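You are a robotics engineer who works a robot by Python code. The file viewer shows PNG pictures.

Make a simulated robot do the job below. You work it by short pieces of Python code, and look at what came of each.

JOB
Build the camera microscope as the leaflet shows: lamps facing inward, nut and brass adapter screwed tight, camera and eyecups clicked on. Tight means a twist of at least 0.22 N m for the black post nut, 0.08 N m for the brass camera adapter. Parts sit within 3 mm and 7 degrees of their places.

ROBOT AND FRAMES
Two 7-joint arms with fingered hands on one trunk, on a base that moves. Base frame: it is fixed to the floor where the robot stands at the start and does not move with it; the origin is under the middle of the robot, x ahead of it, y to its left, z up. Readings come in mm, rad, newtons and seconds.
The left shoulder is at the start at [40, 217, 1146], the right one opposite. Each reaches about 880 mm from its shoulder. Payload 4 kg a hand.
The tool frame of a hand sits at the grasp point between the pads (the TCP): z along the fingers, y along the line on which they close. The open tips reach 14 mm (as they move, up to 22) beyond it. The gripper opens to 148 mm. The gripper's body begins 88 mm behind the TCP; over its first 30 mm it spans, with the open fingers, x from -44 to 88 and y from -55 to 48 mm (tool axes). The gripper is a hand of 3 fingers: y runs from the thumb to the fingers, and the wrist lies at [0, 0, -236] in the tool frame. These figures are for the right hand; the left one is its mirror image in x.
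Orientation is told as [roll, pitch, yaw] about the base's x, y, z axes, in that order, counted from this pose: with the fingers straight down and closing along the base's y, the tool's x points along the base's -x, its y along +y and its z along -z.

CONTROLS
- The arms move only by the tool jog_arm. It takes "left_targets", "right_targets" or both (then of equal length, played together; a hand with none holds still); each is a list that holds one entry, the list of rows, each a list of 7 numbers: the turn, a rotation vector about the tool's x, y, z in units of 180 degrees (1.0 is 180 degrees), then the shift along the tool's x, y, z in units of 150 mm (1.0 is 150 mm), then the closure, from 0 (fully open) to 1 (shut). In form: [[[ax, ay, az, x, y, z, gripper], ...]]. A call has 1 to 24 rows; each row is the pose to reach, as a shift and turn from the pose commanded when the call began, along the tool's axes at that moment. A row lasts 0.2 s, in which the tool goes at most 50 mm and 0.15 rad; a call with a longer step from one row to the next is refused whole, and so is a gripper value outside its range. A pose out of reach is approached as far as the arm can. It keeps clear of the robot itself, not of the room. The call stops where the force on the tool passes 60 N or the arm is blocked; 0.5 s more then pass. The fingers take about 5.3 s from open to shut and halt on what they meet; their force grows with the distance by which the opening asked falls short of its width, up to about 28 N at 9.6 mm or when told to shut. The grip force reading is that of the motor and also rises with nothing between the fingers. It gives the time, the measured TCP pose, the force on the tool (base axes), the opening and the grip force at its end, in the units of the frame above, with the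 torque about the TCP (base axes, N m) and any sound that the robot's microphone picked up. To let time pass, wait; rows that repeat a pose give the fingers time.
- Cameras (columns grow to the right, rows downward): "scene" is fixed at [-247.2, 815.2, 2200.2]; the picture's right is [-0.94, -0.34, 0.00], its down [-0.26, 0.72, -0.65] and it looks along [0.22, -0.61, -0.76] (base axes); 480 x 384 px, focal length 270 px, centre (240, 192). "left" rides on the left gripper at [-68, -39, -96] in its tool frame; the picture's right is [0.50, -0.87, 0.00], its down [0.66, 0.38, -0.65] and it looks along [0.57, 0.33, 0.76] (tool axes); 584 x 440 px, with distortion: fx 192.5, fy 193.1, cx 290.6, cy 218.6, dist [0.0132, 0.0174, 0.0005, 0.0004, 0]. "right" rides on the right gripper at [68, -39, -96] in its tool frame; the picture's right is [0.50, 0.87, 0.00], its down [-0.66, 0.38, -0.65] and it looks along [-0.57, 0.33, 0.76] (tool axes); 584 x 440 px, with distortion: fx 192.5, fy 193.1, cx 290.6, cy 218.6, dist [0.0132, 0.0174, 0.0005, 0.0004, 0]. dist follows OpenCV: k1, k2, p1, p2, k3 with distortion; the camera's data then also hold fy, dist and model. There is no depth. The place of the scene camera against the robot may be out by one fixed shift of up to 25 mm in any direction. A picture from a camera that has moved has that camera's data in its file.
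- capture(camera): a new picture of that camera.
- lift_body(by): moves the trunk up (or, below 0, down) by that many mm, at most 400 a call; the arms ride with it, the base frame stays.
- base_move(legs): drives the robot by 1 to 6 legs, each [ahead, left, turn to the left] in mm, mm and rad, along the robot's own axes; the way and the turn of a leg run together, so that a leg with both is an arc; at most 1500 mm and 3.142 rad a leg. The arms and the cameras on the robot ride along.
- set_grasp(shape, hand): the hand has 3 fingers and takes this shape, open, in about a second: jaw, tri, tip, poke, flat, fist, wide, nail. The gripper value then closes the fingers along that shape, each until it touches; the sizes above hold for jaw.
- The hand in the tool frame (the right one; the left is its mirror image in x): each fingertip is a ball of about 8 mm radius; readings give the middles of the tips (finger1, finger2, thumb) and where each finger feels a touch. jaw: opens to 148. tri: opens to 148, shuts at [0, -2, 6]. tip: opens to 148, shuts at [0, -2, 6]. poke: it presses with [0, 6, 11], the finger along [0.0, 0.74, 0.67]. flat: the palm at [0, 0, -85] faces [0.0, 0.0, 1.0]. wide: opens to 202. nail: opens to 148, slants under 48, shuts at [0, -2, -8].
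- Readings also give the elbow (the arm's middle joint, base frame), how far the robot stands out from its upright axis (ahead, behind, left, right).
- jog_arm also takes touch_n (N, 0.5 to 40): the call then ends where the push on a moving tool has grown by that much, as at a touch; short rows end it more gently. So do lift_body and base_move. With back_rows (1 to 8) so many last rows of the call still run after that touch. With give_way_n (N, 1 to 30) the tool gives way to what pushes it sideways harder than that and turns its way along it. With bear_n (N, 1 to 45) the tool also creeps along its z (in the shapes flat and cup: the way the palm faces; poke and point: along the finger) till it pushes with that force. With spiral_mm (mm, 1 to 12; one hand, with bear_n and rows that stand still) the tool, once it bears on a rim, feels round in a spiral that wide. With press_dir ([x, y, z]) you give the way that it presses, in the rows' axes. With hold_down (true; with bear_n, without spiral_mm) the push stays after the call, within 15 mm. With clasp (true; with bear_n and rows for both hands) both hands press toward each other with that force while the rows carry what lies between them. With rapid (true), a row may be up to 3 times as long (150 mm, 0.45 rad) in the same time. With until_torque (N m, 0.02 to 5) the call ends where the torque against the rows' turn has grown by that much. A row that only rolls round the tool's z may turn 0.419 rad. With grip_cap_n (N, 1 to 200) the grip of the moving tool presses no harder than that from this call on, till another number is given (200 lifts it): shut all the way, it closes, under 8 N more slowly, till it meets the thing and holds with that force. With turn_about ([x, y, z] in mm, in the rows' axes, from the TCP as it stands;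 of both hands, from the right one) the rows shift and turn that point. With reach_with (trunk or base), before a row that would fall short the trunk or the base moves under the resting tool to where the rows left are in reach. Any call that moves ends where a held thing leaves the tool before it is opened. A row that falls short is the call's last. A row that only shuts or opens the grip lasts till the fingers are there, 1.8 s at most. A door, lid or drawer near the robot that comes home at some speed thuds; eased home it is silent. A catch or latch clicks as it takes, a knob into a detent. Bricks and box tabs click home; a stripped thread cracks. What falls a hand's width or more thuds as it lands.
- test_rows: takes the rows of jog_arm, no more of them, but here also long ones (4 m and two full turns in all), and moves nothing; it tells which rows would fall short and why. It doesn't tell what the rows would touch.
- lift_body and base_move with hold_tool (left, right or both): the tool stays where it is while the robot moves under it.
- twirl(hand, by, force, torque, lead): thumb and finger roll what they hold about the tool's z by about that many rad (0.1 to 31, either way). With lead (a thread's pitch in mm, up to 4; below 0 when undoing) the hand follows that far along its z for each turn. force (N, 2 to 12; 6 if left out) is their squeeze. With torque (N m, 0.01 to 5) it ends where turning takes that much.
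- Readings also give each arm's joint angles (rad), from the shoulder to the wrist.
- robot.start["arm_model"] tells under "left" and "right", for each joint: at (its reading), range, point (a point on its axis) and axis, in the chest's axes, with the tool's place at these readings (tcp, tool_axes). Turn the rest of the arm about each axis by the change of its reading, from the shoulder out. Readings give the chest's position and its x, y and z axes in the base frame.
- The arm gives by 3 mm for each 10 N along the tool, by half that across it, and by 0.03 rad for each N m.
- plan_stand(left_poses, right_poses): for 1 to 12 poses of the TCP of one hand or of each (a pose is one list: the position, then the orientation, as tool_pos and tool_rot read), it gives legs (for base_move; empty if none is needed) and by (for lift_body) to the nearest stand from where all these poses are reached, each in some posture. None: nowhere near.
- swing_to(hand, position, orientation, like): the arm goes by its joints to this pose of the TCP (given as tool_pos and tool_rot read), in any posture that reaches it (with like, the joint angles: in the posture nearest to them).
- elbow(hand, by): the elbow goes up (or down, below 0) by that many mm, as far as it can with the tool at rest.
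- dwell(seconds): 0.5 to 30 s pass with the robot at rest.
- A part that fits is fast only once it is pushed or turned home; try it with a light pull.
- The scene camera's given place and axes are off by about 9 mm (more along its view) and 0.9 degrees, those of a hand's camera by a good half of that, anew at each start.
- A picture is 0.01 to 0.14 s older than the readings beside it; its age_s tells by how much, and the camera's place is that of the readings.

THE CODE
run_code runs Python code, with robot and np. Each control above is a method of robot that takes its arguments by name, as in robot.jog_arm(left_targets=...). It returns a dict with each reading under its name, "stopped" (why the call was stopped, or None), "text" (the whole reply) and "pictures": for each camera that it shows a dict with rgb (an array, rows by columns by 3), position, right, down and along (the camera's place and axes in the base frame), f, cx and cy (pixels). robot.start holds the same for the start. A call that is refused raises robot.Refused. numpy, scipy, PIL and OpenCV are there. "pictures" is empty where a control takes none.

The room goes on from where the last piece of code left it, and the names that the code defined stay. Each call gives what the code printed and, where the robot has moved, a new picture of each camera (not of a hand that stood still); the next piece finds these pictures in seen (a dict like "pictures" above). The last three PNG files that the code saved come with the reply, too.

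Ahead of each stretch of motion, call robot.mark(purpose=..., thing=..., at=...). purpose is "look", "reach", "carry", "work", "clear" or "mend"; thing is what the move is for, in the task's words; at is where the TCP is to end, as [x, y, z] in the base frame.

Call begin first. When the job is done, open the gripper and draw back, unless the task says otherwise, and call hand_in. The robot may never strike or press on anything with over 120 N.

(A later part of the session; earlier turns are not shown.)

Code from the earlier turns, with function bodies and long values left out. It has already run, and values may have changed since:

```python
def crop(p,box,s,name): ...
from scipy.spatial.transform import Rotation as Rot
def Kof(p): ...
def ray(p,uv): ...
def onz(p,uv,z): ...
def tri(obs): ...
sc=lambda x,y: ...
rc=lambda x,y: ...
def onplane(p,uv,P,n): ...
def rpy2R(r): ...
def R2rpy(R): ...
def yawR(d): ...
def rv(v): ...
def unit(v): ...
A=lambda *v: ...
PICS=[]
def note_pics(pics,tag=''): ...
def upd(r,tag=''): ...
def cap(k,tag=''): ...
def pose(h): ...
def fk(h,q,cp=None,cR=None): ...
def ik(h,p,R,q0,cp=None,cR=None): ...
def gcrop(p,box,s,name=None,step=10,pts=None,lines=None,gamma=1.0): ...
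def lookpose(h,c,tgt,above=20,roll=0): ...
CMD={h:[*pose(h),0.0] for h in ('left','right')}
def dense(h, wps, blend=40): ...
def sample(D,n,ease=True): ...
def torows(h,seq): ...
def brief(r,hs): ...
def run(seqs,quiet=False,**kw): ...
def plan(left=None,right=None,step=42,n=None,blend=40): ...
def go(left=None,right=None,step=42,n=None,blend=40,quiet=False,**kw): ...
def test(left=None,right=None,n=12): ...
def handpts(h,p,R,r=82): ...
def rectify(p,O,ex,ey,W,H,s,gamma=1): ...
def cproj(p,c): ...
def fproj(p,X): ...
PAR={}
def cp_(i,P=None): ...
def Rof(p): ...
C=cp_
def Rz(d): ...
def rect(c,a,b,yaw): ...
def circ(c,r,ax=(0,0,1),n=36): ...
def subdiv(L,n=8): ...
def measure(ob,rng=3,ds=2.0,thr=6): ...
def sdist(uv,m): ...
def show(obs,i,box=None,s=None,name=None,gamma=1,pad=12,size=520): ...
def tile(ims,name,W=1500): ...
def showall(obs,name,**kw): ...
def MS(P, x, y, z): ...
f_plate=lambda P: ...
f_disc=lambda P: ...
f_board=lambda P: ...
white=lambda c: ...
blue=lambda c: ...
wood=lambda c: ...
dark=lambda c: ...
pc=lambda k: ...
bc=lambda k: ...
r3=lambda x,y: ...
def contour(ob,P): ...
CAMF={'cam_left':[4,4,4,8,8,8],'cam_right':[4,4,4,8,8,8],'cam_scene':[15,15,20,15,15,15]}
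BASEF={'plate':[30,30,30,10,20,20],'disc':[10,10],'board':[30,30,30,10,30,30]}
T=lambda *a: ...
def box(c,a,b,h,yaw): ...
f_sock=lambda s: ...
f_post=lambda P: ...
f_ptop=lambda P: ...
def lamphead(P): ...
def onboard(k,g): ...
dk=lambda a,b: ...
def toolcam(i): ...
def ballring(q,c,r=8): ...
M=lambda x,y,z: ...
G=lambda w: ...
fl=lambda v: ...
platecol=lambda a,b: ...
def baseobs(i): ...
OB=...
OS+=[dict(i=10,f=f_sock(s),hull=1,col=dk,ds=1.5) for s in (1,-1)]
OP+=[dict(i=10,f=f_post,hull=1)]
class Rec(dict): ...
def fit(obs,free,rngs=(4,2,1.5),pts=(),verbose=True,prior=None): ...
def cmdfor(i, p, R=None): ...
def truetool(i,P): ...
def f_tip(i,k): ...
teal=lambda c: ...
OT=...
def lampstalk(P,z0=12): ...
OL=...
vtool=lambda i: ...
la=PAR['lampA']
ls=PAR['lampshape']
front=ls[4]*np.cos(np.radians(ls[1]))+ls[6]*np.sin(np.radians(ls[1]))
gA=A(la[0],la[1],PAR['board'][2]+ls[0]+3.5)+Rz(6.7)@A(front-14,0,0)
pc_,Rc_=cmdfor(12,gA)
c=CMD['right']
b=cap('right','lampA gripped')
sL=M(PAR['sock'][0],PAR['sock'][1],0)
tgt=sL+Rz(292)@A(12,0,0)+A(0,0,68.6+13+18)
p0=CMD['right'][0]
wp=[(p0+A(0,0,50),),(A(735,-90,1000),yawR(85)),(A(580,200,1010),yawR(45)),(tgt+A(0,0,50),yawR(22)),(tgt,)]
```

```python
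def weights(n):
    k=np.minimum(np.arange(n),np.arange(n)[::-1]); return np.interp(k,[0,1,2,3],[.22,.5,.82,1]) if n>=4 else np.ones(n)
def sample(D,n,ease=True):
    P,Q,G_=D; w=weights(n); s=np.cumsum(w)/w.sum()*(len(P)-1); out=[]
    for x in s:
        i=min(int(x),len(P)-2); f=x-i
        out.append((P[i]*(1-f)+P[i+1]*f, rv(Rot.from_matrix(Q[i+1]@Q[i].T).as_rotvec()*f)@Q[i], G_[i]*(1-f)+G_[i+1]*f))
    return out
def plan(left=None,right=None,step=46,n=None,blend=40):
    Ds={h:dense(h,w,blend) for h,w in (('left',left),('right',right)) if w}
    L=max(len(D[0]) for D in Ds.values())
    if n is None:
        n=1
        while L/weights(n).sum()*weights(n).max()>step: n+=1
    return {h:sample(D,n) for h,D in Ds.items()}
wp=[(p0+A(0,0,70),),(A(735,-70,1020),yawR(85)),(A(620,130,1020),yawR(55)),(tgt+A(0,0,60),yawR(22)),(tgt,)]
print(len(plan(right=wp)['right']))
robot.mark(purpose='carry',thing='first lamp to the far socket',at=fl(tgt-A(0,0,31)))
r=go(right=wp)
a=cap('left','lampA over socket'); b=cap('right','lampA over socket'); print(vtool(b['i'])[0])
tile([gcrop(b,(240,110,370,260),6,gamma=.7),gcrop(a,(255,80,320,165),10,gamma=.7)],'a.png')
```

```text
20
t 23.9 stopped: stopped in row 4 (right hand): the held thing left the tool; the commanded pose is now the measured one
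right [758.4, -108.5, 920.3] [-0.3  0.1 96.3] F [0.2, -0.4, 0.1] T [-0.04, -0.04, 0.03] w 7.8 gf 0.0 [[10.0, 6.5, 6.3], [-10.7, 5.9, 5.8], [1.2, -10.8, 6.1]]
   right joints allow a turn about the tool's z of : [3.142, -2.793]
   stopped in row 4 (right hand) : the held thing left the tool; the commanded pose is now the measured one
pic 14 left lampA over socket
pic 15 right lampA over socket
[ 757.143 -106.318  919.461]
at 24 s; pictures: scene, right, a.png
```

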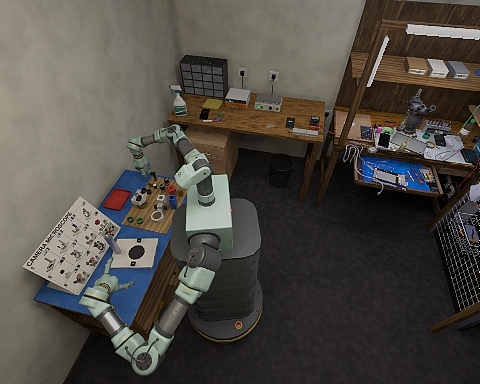

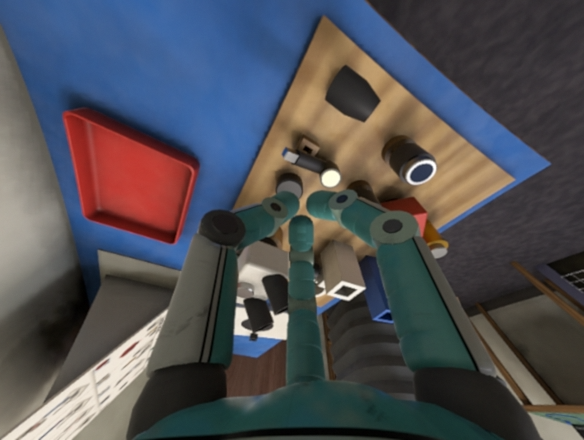

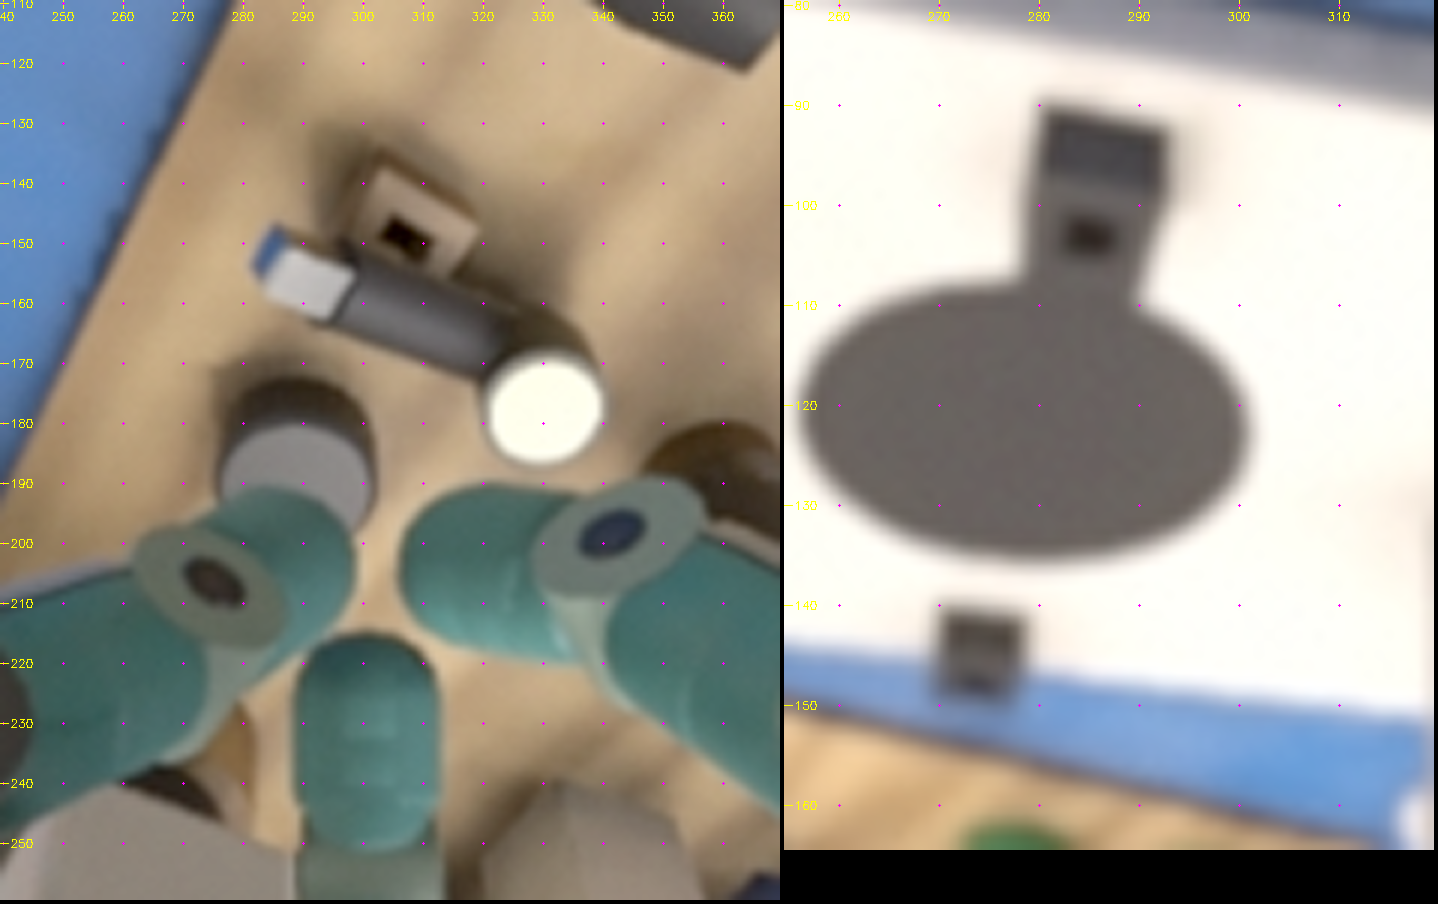

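```python
def pose6(k,g): return lambda P: g(P)@rv(np.radians(P[k][3:])).T@BASE6[k].T+P[k][:3]
BASE6={}
def getpose(k): return PAR[k][:3].copy(),BASE6[k]@rv(np.radians(PAR[k][3:]))
def setpose(k,p,R): PAR[k]=np.r_[p,0,0,0]; BASE6[k]=R.copy()
o=[baseobs(15)[2],dict(i=15,f=onboard('lampB',lamphead),hull=1,col=dk)]
fit(o,{'pic15':[.8,.8,.8,1.2,1.2,1.2]})
s=cap('scene','lamp fell')
q=C(15)
for z in (795,805,815,825): print(z,'lens',onz(q,(330.3,177.3),z),'pegend',onz(q,(284,152),z),'shoulder',onz(q,(297,156.5),z))
tile([gcrop(PICS[15],(270,125,350,205),11,gamma=.6),gcrop(s,(135,165,175,200),16,gamma=.6)],'a.png',W=1600)
n1=A(.5,-.866,0); d1=A(.866,.5,0)
for i,th_,f1 in [(1,[(161,159.5),(152,217)],[(457,161),(480,219)]),(9,[(201,177),(137,217)],[(427.5,170.5),(485,219)]),(11,[(241,193),(179,217)],[(379.5,184),(437.5,218.5)]),(13,[(267,204),(205,220)],[(355,192.5),(410,219)]),(15,[(275,206.5),(223,226)],[(341.5,198.5),(394,224)])]:
    q=toolcam(i); w=10
    a=[onplane(q,uv,(w,0,0),A(1,0,0)) for uv in th_]; b=[onplane(q,uv,n1*w,n1) for uv in f1]; t=PICS[i]['tips']
    print(i,'thumb',(-t[2][1],t[2][2]),[fl((-x[1],x[2])) for x in a],'f1',fl((t[0]@d1,t[0][2])),[fl((x@d1,x[2])) for x in b])
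```

```text
pic15 [ 0.1  0.2 -0.5  1.1  0.1  0.1] sd [0.2 0.3 0.3 0.8 0.7 0.9]
rms [(15, 146, 0.07), (15, 79, 0.07)]
pic 16 scene lamp fell
795 lens [ 699.709 -100.593  795.   ] pegend [766.321 -91.856 795.   ] shoulder [750.773 -96.712 795.   ]
805 lens [ 704.735 -103.661  805.   ] pegend [768.349 -95.317 805.   ] shoulder [753.502 -99.955 805.   ]
815 lens [ 709.761 -106.73   815.   ] pegend [770.378 -98.779 815.   ] shoulder [ 756.23  -103.198  815.   ]
825 lens [ 714.787 -109.798  825.   ] pegend [ 772.406 -102.241  825.   ] shoulder [ 758.958 -106.441  825.   ]
1 thumb (np.float64(82.1), np.float64(6.1)) [[77.3, -19.2], [65.8, -49.5]] f1 [82.3, 5.7] [[77.1, -19.4], [66.2, -49.9]]
9 thumb (np.float64(60.9), np.float64(6.0)) [[61.1, -18.9], [68.9, -51.4]] f1 [59.7, 5.9] [[67.2, -17.8], [67.1, -50.4]]
11 thumb (np.float64(33.6), np.float64(6.7)) [[42.4, -17.5], [59.3, -45.7]] f1 [34.0, 6.0] [[48.2, -13.3], [57.4, -44.7]]
13 thumb (np.float64(15.6), np.float64(5.6)) [[28.3, -16.9], [51.4, -42.7]] f1 [19.7, 5.3] [[36.2, -11.8], [50.2, -40.8]]
15 thumb (np.float64(10.8), np.float64(6.1)) [[23.8, -16.0], [44.6, -42.3]] f1 [11.9, 6.3] [[28.8, -12.0], [44.5, -40.6]]
at 24 s; pictures: a.png
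```

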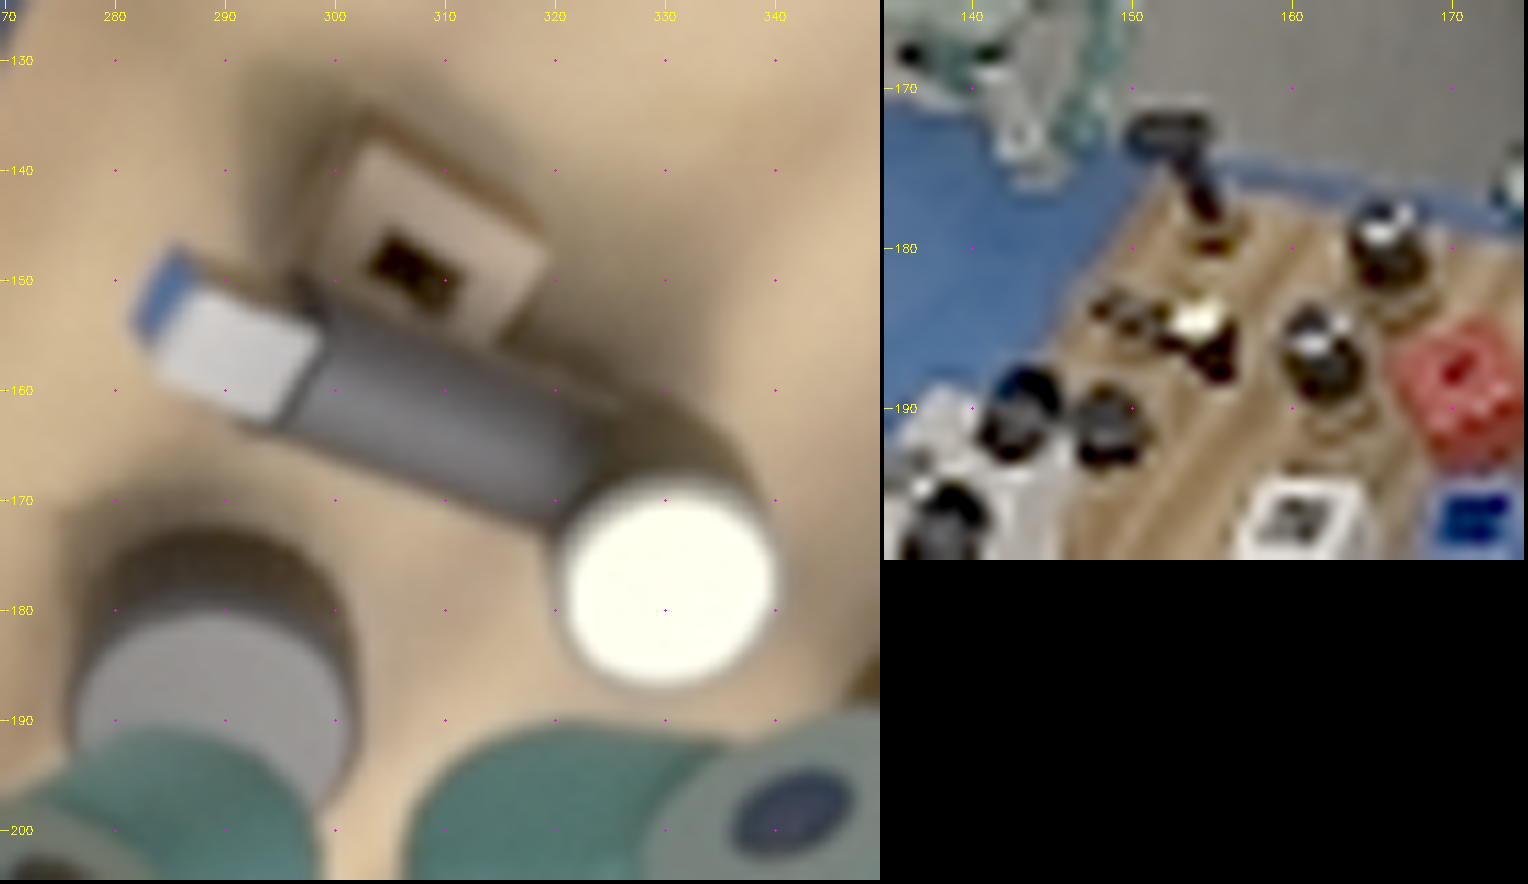

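```python
b=cap('right','lamp lying'); i=b['i']; PAR['pic%d'%i]=PAR['pic15'].copy()
print(np.abs(b['rgb'][130:200,270:350].astype(int)-PICS[15]['rgb'][130:200,270:350]).max(), b['position']-PICS[15]['position'])
PAR['peg']=A(10,14,0,10.5) # width, shoulder z, bottom z, lens r
def lamppeg(P): return box((0,0,P['peg'][2]),P['peg'][0],P['peg'][0],P['peg'][1]-P['peg'][2],0)
def pegfront(P):
    w,a,b_,_=P['peg']; return np.array([[w/2,-w/2,b_],[w/2,w/2,b_],[w/2,w/2,a],[w/2,-w/2,a],[w/2,-w/2,b_]])
def lampstalk(P): w=P['lampshape'][7]; return np.vstack([circ((0,0,P['peg'][1]),w/2,n=20),circ((0,0,P['lampshape'][0]),w/2,n=20)])
def lamplens(P):
    z,t,b_,m,f,r0,r1,w=P['lampshape']; ax=A(np.cos(np.radians(t)),0,-np.sin(np.radians(t))); return circ(A(0,0,z)+ax*f,P['peg'][3],ax)
zz=unit([-1,-.2,-.12]); xx=unit(A(0,0,1)-zz*zz[2]); setpose('fall',A(768,-96,809),np.array([xx,np.cross(zz,xx),zz]).T)
OF=[dict(i=i,f=pose6('fall',lamplens),col=lambda a,b:a.min()>170 and b.min()<170,ds=1),dict(i=i,f=pose6('fall',lamphead),hull=1,col=dk,ds=1),dict(i=i,f=pose6('fall',lampstalk),hull=1,col=dk,ds=1,keep=lambda u,v:298<u<319),dict(i=i,f=pose6('fall',pegfront),ds=1),dict(i=i,f=pose6('fall',lamppeg),hull=1,ds=1,keep=lambda u,v:u<293),dict(i=16,f=pose6('fall',lamphead),hull=1,col=dk,ds=1)]
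pts=[(i,lambda P:pose6('fall',lamplens)(P)[:-1].mean(0),(330.3,177.8)),(i,lambda P:pose6('fall',pegfront)(P)[:-1].mean(0),(290.5,156.5)),(16,lambda P:pose6('fall',lamplens)(P)[:-1].mean(0),(153.8,184.5))]
fit([],{'fall':[10,10,10,15,15,15]},rngs=(1,),pts=pts)
fit(OF,{'fall':[10,10,10,15,15,15],'peg':[2,2,2,1]},rngs=(3,2,1.5),pts=pts)
p,R=getpose('fall'); print(p,R,'lowest',pose6('fall',lamphead)(PAR)[:,2].min()-PAR['board'][2])
tile([show(OF,i,(270,125,350,205),10,gamma=.6),show(OF,16,(135,165,175,200),14,gamma=.6)],'a.png')
```

```text
pic 17 right lamp lying
84 [ 0.4 -0.1 -0.3]
fall [770.1 -97.7 811.2  -1.3  -4.2   0.2] sd [ 2.1  2.8  7.6  4.6  6.7 14.5]
rms []
pts [(17, [0.2, 0.1]), (17, [-0.3, -0.1]), (16, [0.6, 0.3])]
fall [ 773.2 -102.5  827.2   -5.6  -15.6   -0.2] sd [0.5 0.4 1.2 0.3 0.9 0.5]
peg [ 9.1 14.1  0.5 10.2] sd [0.1 0.5 0.5 0.1]
rms [(17, 56, 0.09), (17, 20, 0.21), (17, 28, 0.07), (17, 29, 0.23), (17, 24, 0.13), (16, 15, 0.19)]
pts [(17, [-0.1, 0.6]), (17, [0.3, 0.8]), (16, [0.3, -0.3])]
[ 773.166 -102.523  827.153] [[-0.375 -0.103 -0.921]
 [-0.064  0.994 -0.085]
 [ 0.925  0.027 -0.379]] lowest 1.418486536667615
at 24 s; pictures: a.png
```

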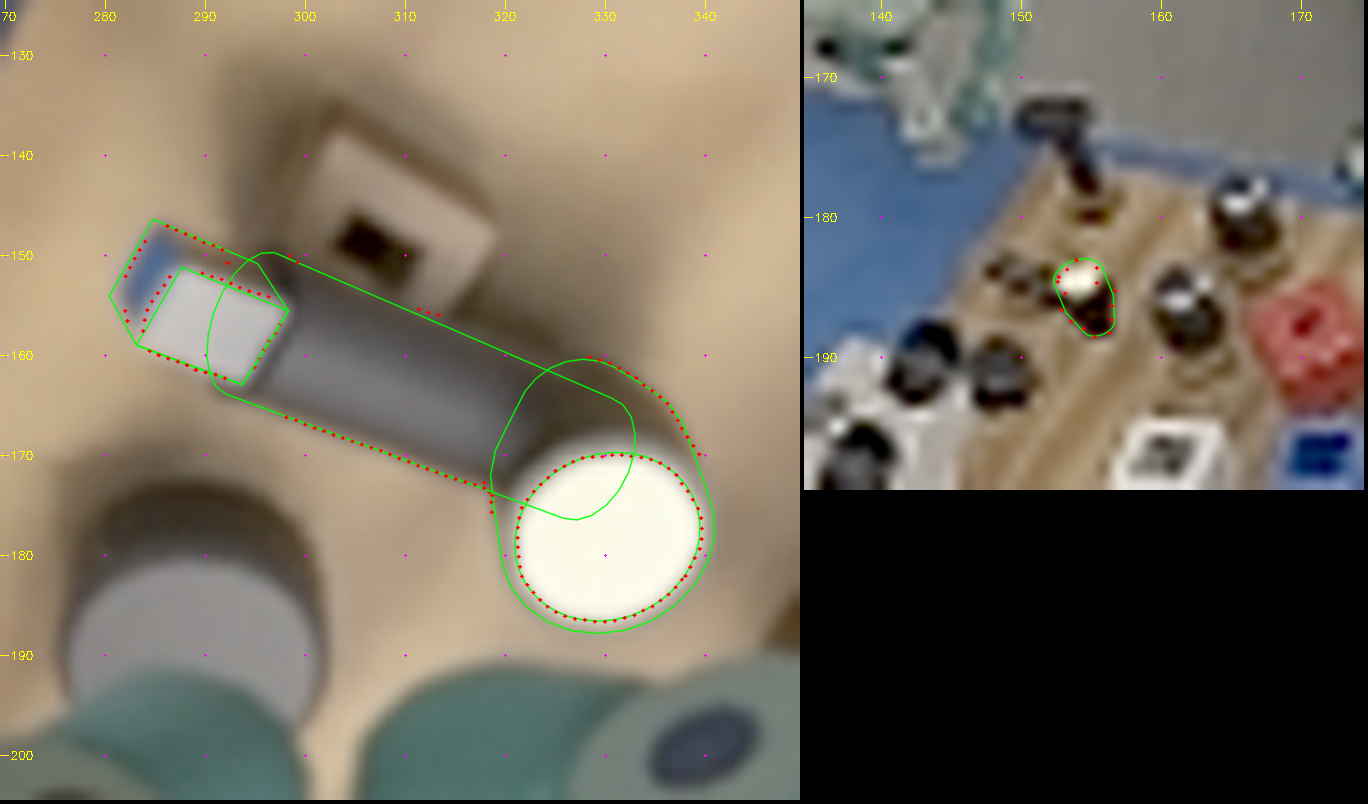

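```python
lb=PAR['lampB']; gB=A(lb[0],lb[1],PAR['board'][2]+37+6)
robot.mark(purpose='reach',thing='standing lamp',at=fl(gB))
r=upd(robot.set_grasp(shape='tri',hand='right')); brief(r,['right']); CMD['right'][2]=0
r=go(right=[(gB+A(0,-1.5,72),yawR(156.7),G(42))],n=10)
b=cap('right','above lampB'); i=b['i']
o=[baseobs(i)[2],dict(i=i,f=onboard('lampB',lamphead),hull=1,col=dk),dict(i=i,f=onboard('lampB',lampstalk),hull=1,col=dk)]
fit(o,{'pic%d'%i:[.8,.8,.8,1.2,1.2,1.2]}); print(vtool(i)[0],gB)
o2=[dict(i=i,f=pose6('fall',g),hull=1) for g in (lamphead,lampstalk,lamppeg)]
show(o+o2,i,(120,60,460,290),4,'a.png');pass
```

```text
t 24.9 stopped: None
right [758.8, -108.7, 920.0] [-0.2  0.1 96.3] F [-0.5, -0.4, 0.4] T [-0.01, 0.0, -0.05] w 141.1 gf 0.0 [[68.8, 39.5, 6.7], [-67.4, 39.0, 7.9], [-0.8, -77.9, 7.9]]
t 27.6 stopped: None
right [756.2, -178.2, 902.1] [  0.2   0.2 156.5] F [0.1, -0.4, 0.3] T [0.01, 0.01, 0.01] w 41.4 gf 0.1 [[21.0, 12.7, 5.1], [-22.0, 11.7, 5.0], [0.5, -27.5, 4.9]]
   right joints allow a turn about the tool's z of : [4.363, -1.571]
pic 18 right above lampB
pic18 [-1.2 -0.2 -0.8 -0.2  0.5 -0.8] sd [0.2 0.2 0.4 0.9 0.8 0.9]
rms [(18, 80, 0.09), (18, 53, 0.11), (18, 8, 0.84)]
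[ 755.602 -174.85   902.413] [ 755.984 -175.009  831.397]
at 28 s; pictures: scene, right, a.png
```

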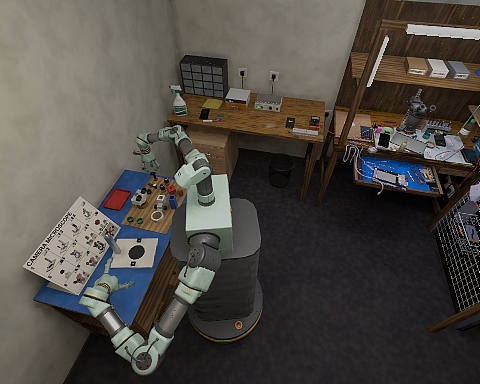

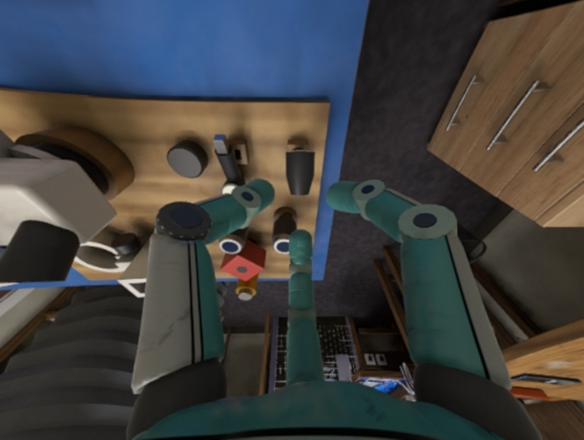

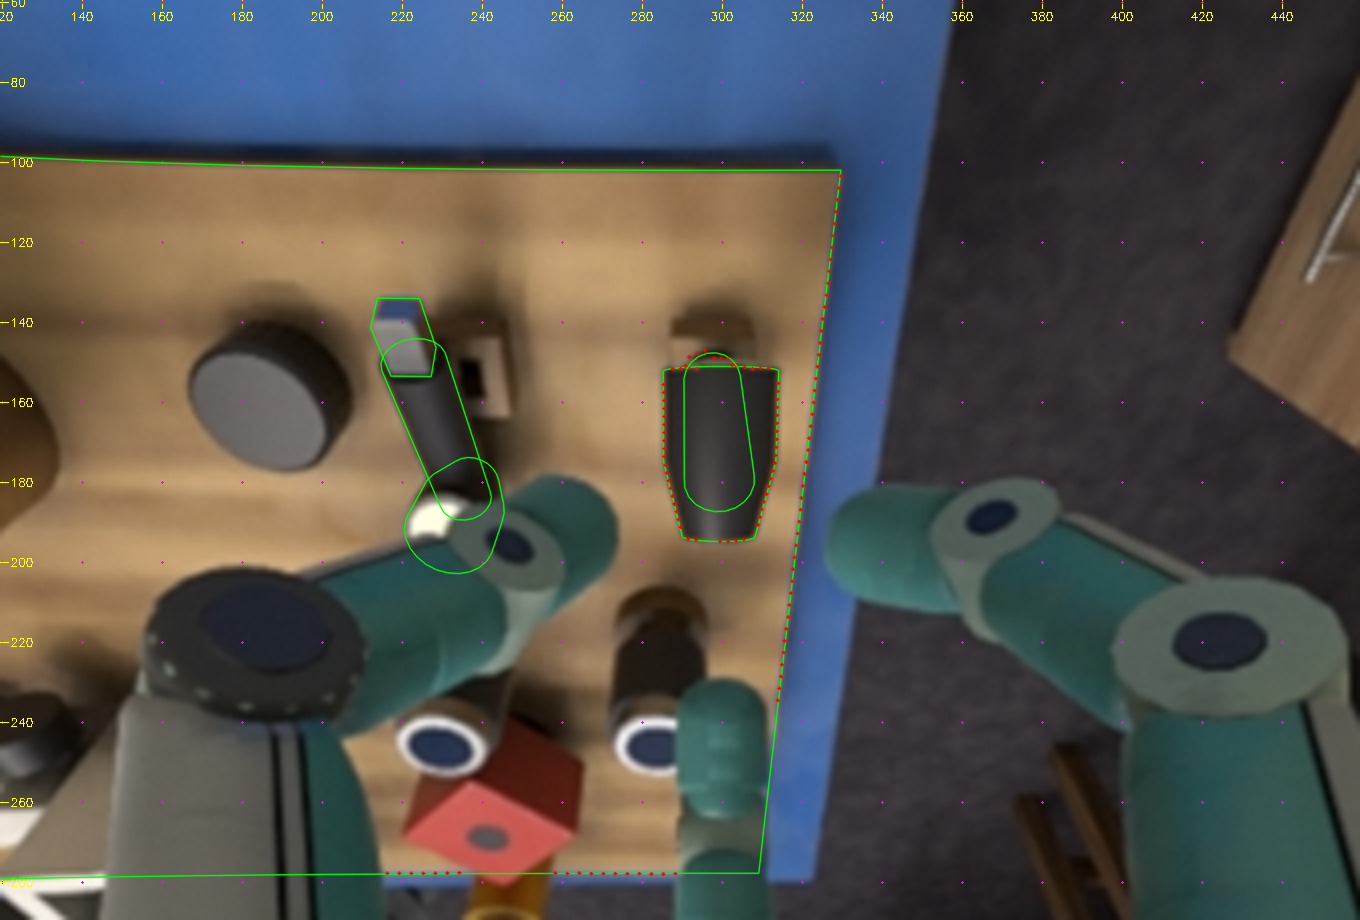

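```python
pc_,Rc_=cmdfor(18,gB-yawR(156.7)@A(0,-.5,0),yawR(156.7)); c=CMD['right']
r=go(right=[((c[0]*.7+pc_*.3),Rc_,G(49)),(pc_,Rc_,G(49))],n=6)
r=go(right=[(None,None,1.0)],n=1,grip_cap_n=9)
b=cap('right','lampB gripped'); i=b['i']; print(vtool(i)[0])
show([dict(i=i,f=onboard('lampB',g),hull=1) for g in (lamphead,lampstalk)],i,(220,150,380,290),6,'a.png',gamma=.6);pass
```

```text
t 29.3 stopped: None
right [754.1, -177.9, 832.6] [ -0.2  -0.3 156.8] F [0.4, 0.3, -0.7] T [0.01, -0.01, 0.01] w 49.1 gf 0.1 [[28.6, 16.6, 5.9], [-27.6, 16.2, 6.3], [-0.1, -31.5, 5.5]]
   right joints allow a turn about the tool's z of : [4.363, -1.571]
t 31.5 stopped: None
right [754.5, -177.7, 832.6] [ -0.2  -0.3 156.9] F [1.7, 0.8, 0.4] T [0.0, 0.01, 0.02] w 10.0 gf 6.7 [[12.6, 8.4, 5.5], [-12.8, 6.5, 4.6], [0.2, -10.9, 5.8]]
   left_mean force : [-0.03, -0.04, 0.04]
   right_mean force : [0.14, 0.13, 0.22]
   right_touch : [[8.1, 5.7, 5.7], [-7.2, 5.7, 4.9], [-0.7, -4.7, 5.8]]
   right joints allow a turn about the tool's z of : [4.363, -1.571]
pic 19 right lampB gripped
[ 756.838 -175.348  831.015]
at 32 s; pictures: scene, right, a.png
```

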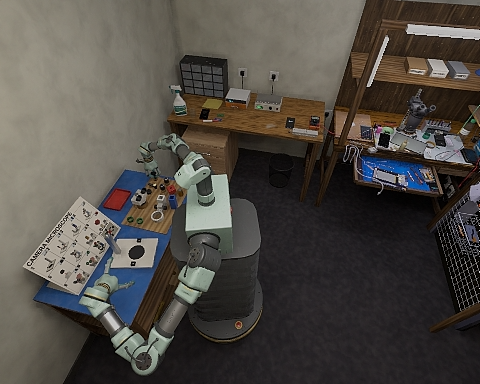

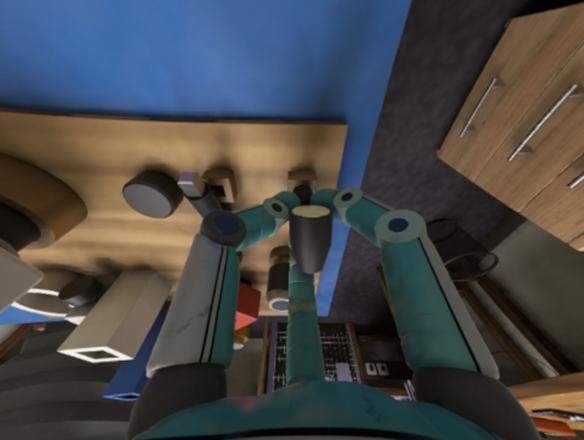

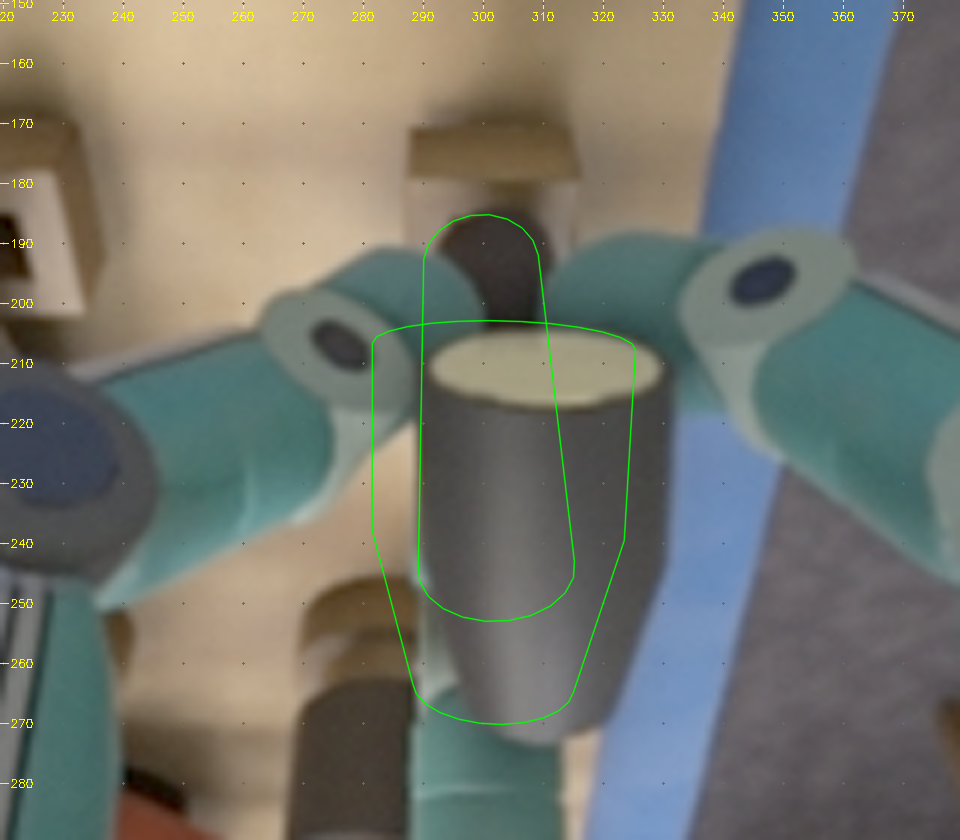

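```python
lb=PAR['lampB']; setpose('held',A(lb[0],lb[1],PAR['board'][2]),Rz(6.6))
def lampobs(i,k='held',peg=False):
    o=[dict(i=i,f=pose6(k,lamphead),hull=1,ds=1.5,thr=4),dict(i=i,f=pose6(k,lampstalk),hull=1,col=lambda a,b:a.max()<90 and b[0]>a[0]+40,ds=1),dict(i=i,f=pose6(k,lamplens),ds=1.5)]
    return o
i=19; pts=[(i,lambda P:pose6('held',lamplens)(P)[:-1].mean(0),(310.3,211))]
fit([],{'held':[0,0,0,5,5,0]},rngs=(1,),pts=pts,verbose=0)
o=lampobs(i); fit(o,{'held':[2,2,2,5,5,5]},rngs=(3,2,1.5)); im=show(o,i,gamma=.6)
c=CMD['right']; sh=c[1]@A(0,-2.5,0)
robot.mark(purpose='carry',thing='standing lamp to the far socket',at=fl(sL+A(0,0,43)))
r=run({'right':[(c[0]+sh+A(0,0,z),c[1],1.) for z in (0.5,3,8,15,24)]},grip_cap_n=9)
b=cap('right','lampB lifted'); i=b['i']; print(vtool(i)[0])
def carry(k,i0,i1):
    p,R=getpose(k); p0,R0_=vtool(i0); p1,R1=vtool(i1); D=R1@R0_.T; setpose(k,p1+D@(p-p0),D@R)
carry('held',19,i); o=lampobs(i); fit(o,{'held':[3,3,3,5,5,5]},rngs=(5,3,2,1.5))
def inhand(k,i):
    p,R=getpose(k); p0,R0_=vtool(i); print(k,'world',p,Rot.from_matrix(R).as_euler('xyz',degrees=True),'axis',R[:,2],'in tool',R0_.T@(p-p0),R0_.T@R[:,2]); return R0_.T@(p-p0),R0_.T@R
inhand('held',i)
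tile([im,show(o+[dict(i=i,f=pose6('held',lamppeg),hull=1)],i,gamma=.6,pad=30,size=800)],'a.png')
```

```text
held [ 759.1 -175.4  789.1    3.1   -4.1    0.6] sd [0.2 0.1 0.2 0.1 0.2 0.3]
rms [(19, 123, 0.11), (19, 24, 0.15), (19, 56, 0.48)]
t 33.0 stopped: None
right [755.5, -175.1, 854.8] [ -0.2  -0.3 156.9] F [-0.5, 0.4, -0.3] T [0.0, -0.04, -0.01] w 10.3 gf 6.2 [[12.6, 8.4, 5.5], [-12.8, 6.5, 4.6], [0.2, -10.9, 5.8]]
   right_touch : [[8.6, 4.7, 6.5], [-6.8, 6.2, 4.2], [0.1, -4.4, 6.1]]
   right joints allow a turn about the tool's z of : [4.363, -1.571]
pic 20 right lampB lifted
[ 757.685 -174.946  855.567]
held [ 758.1 -175.7  813.9   -0.8    2.8    0.3] sd [0.2 0.1 0.2 0.1 0.1 0.3]
rms [(20, 126, 0.18), (20, 33, 0.18), (20, 48, 0.64)]
held world [ 758.104 -175.707  813.891] [ 2.329 -1.267  7.676] axis [-0.016 -0.043  0.999] in tool [ 0.938  0.696 41.669] [-0.004  0.042 -0.999]
at 33 s; pictures: scene, right, a.png
```

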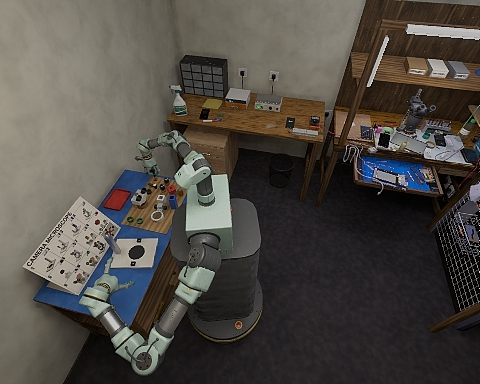

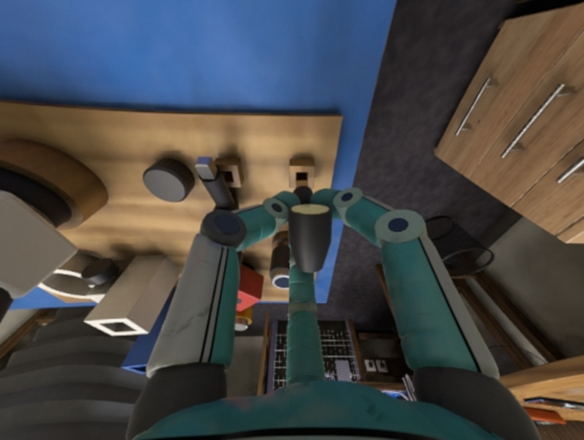

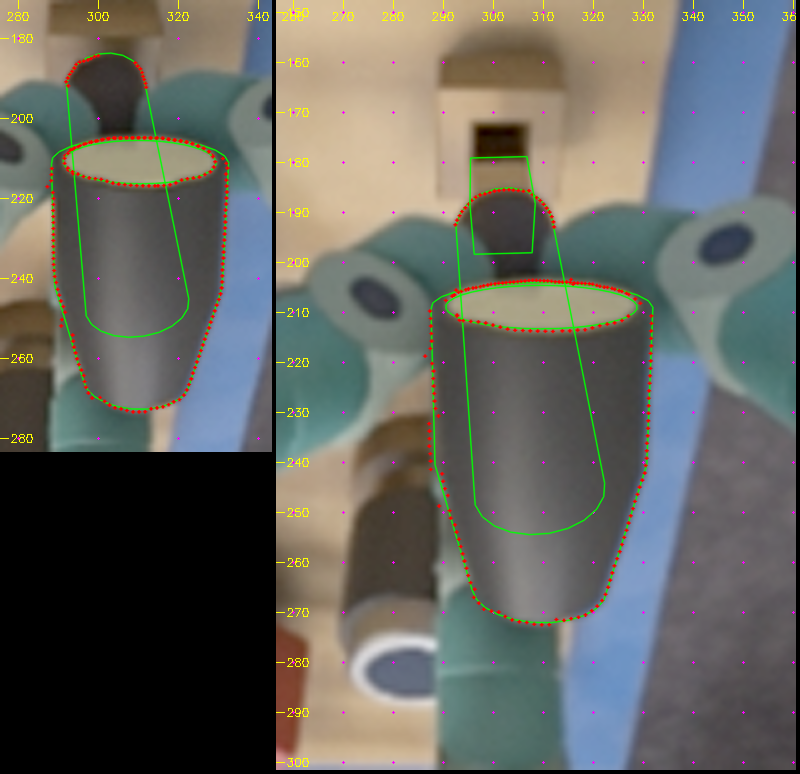

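```python
hp,hR=inhand('held',20)
def toolfor(p,R,hp,hR): Rt=R@hR.T; return A(p)-Rt@hp,Rt
tp,tR=toolfor(sL+A(0,0,13+10),Rz(292),hp,hR); print(tp,np.degrees(R2rpy(tR)))
p0=CMD['right'][0]
wp=[(p0+A(0,0,50),),(A(720,-110,990),yawR(145)),(A(610,120,990),yawR(115)),(tp+A(15,-40,70),tR),(tp+A(0,-1,0),tR)]
r=go(right=wp,step=44)
a=cap('left','lampB over socket'); b=cap('right','lampB over socket'); i=b['i']; print(vtool(i)[0])
def sockobs(i): return [dict(i=i,f=f_sock(s),hull=1,col=dk,ds=1.5) for s in (1,-1)]
o1=baseobs(i)[:2]+sockobs(i); fit(o1,{'pic%d'%i:[.8,.8,.8,1.2,1.2,1.2]})
PAR['pic%d'%a['i']]=PAR['pic10'].copy(); o3=baseobs(a['i'])[1:]+sockobs(a['i']); fit(o3,{'pic%d'%a['i']:[.8,.8,.8,1.2,1.2,1.2]})
carry('held',20,i); o=lampobs(i); o2=[dict(i=a['i'],f=pose6('held',g),hull=1,col=dk,ds=1) for g in (lamphead,lampstalk)]
fit(o,{'held':[3,3,3,5,5,5]},rngs=(4,2,1.5)); inhand('held',i)
pg=lambda i:[dict(i=i,f=pose6('held',lamppeg),hull=1)]
tile([show(o+o1+pg(i),i,(255,140,350,280),6,gamma=.6),show(o2+o3+pg(a['i']),a['i'],(255,80,320,165),10,gamma=.7)],'a.png')
```

```text
held world [ 758.104 -175.707  813.891] [ 2.329 -1.267  7.676] axis [-0.016 -0.043  0.999] in tool [ 0.938  0.696 41.669] [-0.004  0.042 -0.999]
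[520.94  415.961 865.091] [ 2.431 -0.251 81.29 ]
t 38.4 stopped: None
right [520.0, 415.2, 864.2] [ 2.5 -0.2 81.4] F [0.4, -0.1, -0.5] T [-0.01, -0.03, -0.02] w 10.8 gf 6.4 [[12.6, 8.4, 5.5], [-12.7, 7.8, 5.5], [0.2, -10.9, 5.8]]
   right_touch : [[8.0, 4.3, 6.8], [-6.9, 5.2, 4.9], [0.9, -4.3, 6.6]]
   right joints allow a turn about the tool's z of : [1.92, -4.538]
pic 21 left lampB over socket
pic 22 right lampB over socket
[521.376 416.662 865.293]
pic22 [ 1.3 -0.9  0.1 -0.6  1.6 -0.7] sd [0.2 0.2 0.2 1.1 1.1 0.9]
rms [(22, 94, 0.59), (22, 82, 0.23), (22, 53, 0.3)]
pic21 [ 1.1 -1.6 -1.2  0.5  3.6 -0.2] sd [0.4 0.5 0.6 1.  0.8 1.1]
rms [(21, 38, 0.2), (21, 17, 0.27), (21, 27, 0.11), (21, 6, 0.27)]
held [518.3 414.9 823.1   1.2  -1.2   0.8] sd [0.2 0.2 0.2 0.2 0.1 0.3]
rms [(22, 122, 0.15), (22, 21, 0.12), (22, 51, 0.43)]
held world [518.336 414.904 823.086] [  1.183  -1.158 -66.853] axis [-0.027  0.01   1.   ] in tool [ 1.111 -0.047 41.659] [-0.011  0.07  -0.997]
at 38 s; pictures: scene, right, a.png
```

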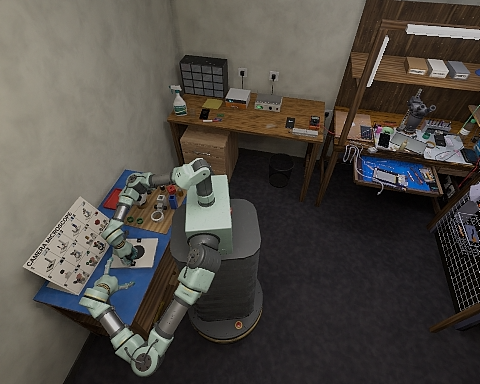

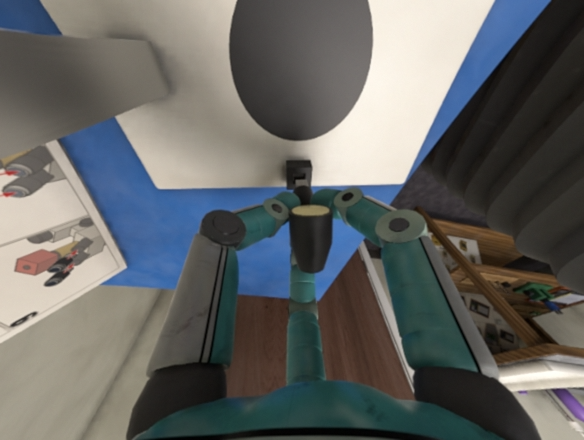

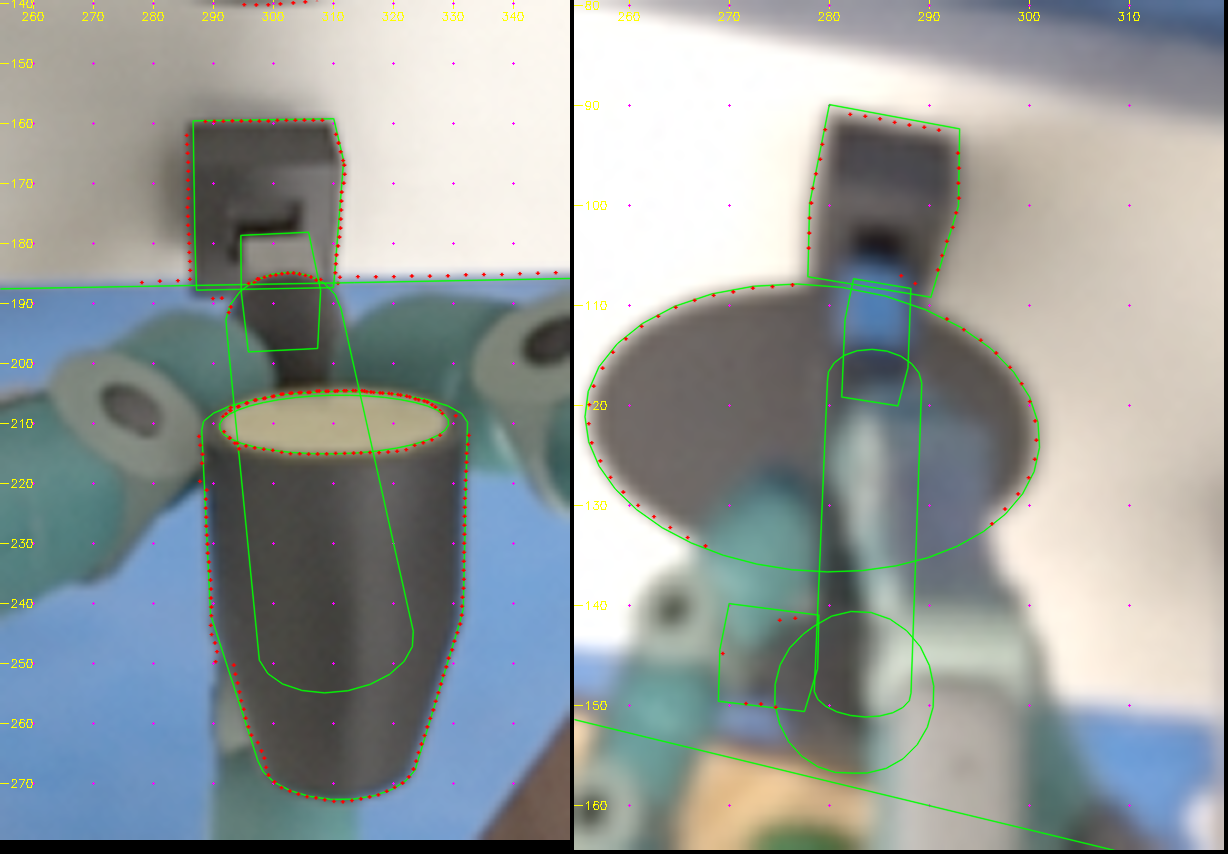

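```python
OB+=baseobs(22)[:2]+[baseobs(18)[2],baseobs(20)[2]]; OS+=sockobs(22)[:1]; OP+=[dict(i=22,f=f_post,hull=1)]
def globalfit(extra=(),ef={}):
    obs=OB+OL+OS+OP+OT+list(extra); ids=sorted({o['i'] for o in obs if PICS[o['i']]['cam']!='scene'})
    fit(obs,{**BASEF,'cam_left':[9,9,9,8,8,8],'cam_right':[9,9,9,8,8,8],'cam_scene':CAMF['cam_scene'],'tipr':[.5],'lampA':[10,10,3],'lampB':[10,10,3],'sock':[5,5,4,5],'post':[5,0,4,10],**{'pic%d'%i:[.6,.6,.6,1.2,1.2,1.2] for i in ids},**ef},rngs=(2,1.5),verbose=2)
    print([(i,PAR['pic%d'%i].round(1).tolist()) for i in ids[-6:]])
globalfit()
PAR['pic21']=PAR['pic10'].copy(); PICS[21]['position']=PICS[10]['position']; PICS[21]['R0']=PICS[10]['R0']
o=lampobs(22); pgo=[dict(i=21,f=pose6('held',lamppeg),hull=1,ds=1,col=lambda a,b:blue(a) and not blue(b),keep=lambda u,v:v<113,w=2),dict(i=22,f=pose6('held',lamppeg),hull=1,ds=1,keep=lambda u,v:v<185)]
fit(o+pgo,{'held':[3,3,3,5,5,5]},rngs=(3,2,1.5)); inhand('held',22)
toMS=lambda p:(A(p)-M(0,0,0))@Rz(PAR['plate'][3])
print(toMS(getpose('held')[0]),PAR['sock'])
tile([show(o+OS+OB+pgo,22,(255,140,350,280),6,gamma=.6),show(o2+o3+pgo,21,(255,80,320,165),10,gamma=.7)],'a.png')
```

```text
plate [559.  354.3 800.9  22.  238.9 178.1] sd [0.3 0.3 0.4 0.1 0.4 0.3]
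disc [-14.7  44.3] sd [0.2 0.1]
board [631.2  -8.8 788.8   6.7 299.8 419.6] sd [0.2 0.2 0.4 0.  0.3 0.3]
cam_left [ -3.2  -2.3  13.1  11.8  -4.9 -12.6] sd [0.2 0.3 0.2 1.2 1.2 1. ]
cam_right [-7.5 -2.6 -4.3 -1.7  1.4 -4.8] sd [0.2 0.2 0.4 0.8 0.7 0.7]
cam_scene [  3.5   9.7  10.9  -4.   -7.3 -17.5] sd [ 8.8 10.1  5.8  5.   5.   4.3]
tipr [8.3] sd [0.1]
lampA [ 748.7 -110.9    7.1] sd [0.3 0.3 0.5]
lampB [ 756.2 -175.5    6.6] sd [0.3 0.3 0.2]
sock [-14.4  71.8  20.6  12.9] sd [0.2 0.1 0.1 0.3]
post [ 84.6   0.   23.5 177.1] sd [0.3 0.2 0.5]
[(10, [0.3, -0.7, -0.5, -0.8, 2.4, 1.0]), (11, [0.4, 0.4, 0.8, -1.0, -0.6, 0.7]), (12, [-0.6, 0.1, 0.2, -0.3, 0.5, 1.6]), (18, [-0.3, 0.0, -0.1, -0.2, -0.3, -0.6]), (20, [-1.0, -0.0, 0.5, 0.0, -0.2, -0.7]), (22, [1.1, -0.6, -0.2, -0.3, 1.3, 0.3])]
held [517.9 414.9 823.4   0.5  -1.1   1.2] sd [0.1 0.1 0.1 0.1 0.1 0.3]
rms [(22, 124, 0.17), (22, 20, 0.36), (22, 49, 0.57), (21, 12, 0.18), (22, 18, 0.34)]
held world [517.916 414.857 823.355] [  0.575  -1.054 -66.454] axis [-0.017  0.013  1.   ] in tool [ 1.359  0.622 41.767] [-0.015  0.06  -0.998]
[-15.453  71.5    22.42 ] [-14.394  71.831  20.568  12.896]
at 38 s; pictures: a.png
```

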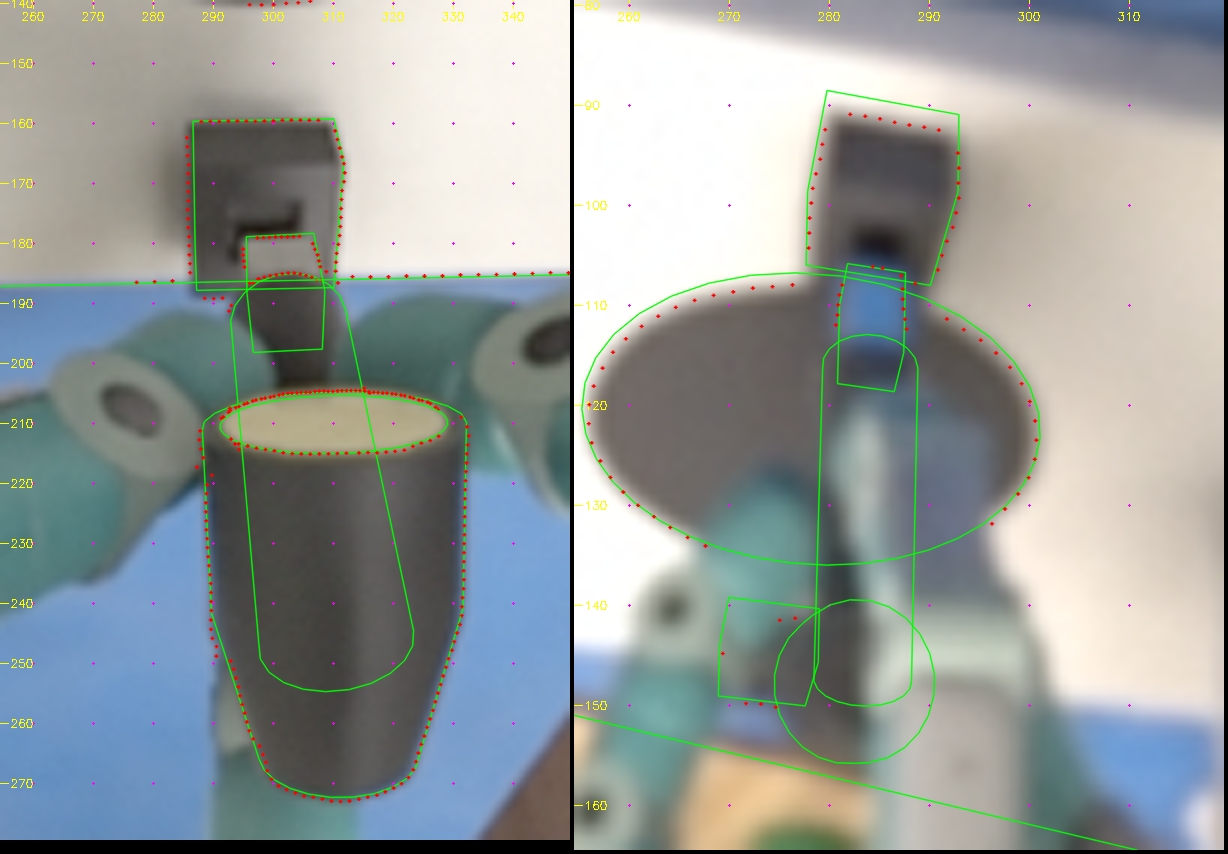

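```python
RM=lambda:Rz(PAR['plate'][3])
c=CMD['right']; d=RM()@A(1.1,-.1,0)
robot.mark(purpose='carry',thing='lamp into the far socket',at=fl(c[0]+d-A(0,0,22.4)))
r=run({'right':[(c[0]+d-A(0,0,z),Rz(-1)@c[1],1.) for z in (4,8,12,16,19,22,24,26)]},touch_n=4)
a=cap('left','lampB in'); b=cap('right','lampB in'); i=b['i']; print(vtool(i)[0])
def locate(i,obs=None,v=0):
    o1=obs or baseobs(i)[:2]+sockobs(i); fit(o1,{'pic%d'%i:[.8,.8,.8,1.2,1.2,1.2]},verbose=v,rngs=(3,1.5)); print('pic',i,PAR['pic%d'%i].round(1),'tool',vtool(i)[0].round(1),np.degrees(R2rpy(vtool(i)[1])).round(1)); return o1
o1=locate(i); carry('held',22,i); o=lampobs(i); fit(o,{'held':[3,3,3,5,5,5]},rngs=(4,2,1.5)); inhand('held',i); print(toMS(getpose('held')[0]))
tile([show(o+o1,i,(255,150,350,290),6,gamma=.6),gcrop(a,(255,80,320,165),10,gamma=.7)],'a.png')
```

```text
t 40.8 stopped: stopped in row 8 (right hand): the force on the tool changed by as much as was asked; the commanded pose now lies on the row's line, as far along as the tool got
right [521.4, 414.9, 843.1] [ 2.3  0.  80.6] F [0.3, 0.0, 2.2] T [-0.01, 0.02, 0.0] w 10.8 gf 8.4 [[12.6, 8.4, 5.5], [-12.7, 7.8, 5.5], [0.2, -10.9, 5.8]]
   right_touch : [[7.6, 5.6, 5.5], [-6.9, 6.0, 4.8], [-0.1, -4.3, 5.8]]
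   right joints allow a turn about the tool's z of : [1.92, -4.712]
   stopped in row 8 (right hand) : the force on the tool changed by as much as was asked; the commanded pose now lies on the row's line, as far along as the tool got
pic 23 left lampB in
pic 24 right lampB in
[520.755 416.311 842.446]
pic 24 [ 0.6 -0.1 -1.7 -0.6 -1.6  1. ] tool [520.9 415.1 843.7] [ 2.4 -0.2 80.4]
held [522.3 413.6 803.1   2.5  -0.9  -1.6] sd [0.3 0.4 0.2 0.3 0.3 0.3]
rms [(24, 125, 0.23), (24, 6, 0.43), (24, 52, 0.18)]
held world [522.334 413.645 803.084] [  3.108  -1.913 -69.325] axis [-0.062  0.012  0.998] in tool [ 1.378 -3.429 40.549] [-0.005  0.106 -0.994]
[-11.81   68.722   2.148]
at 41 s; pictures: scene, right, a.png
```

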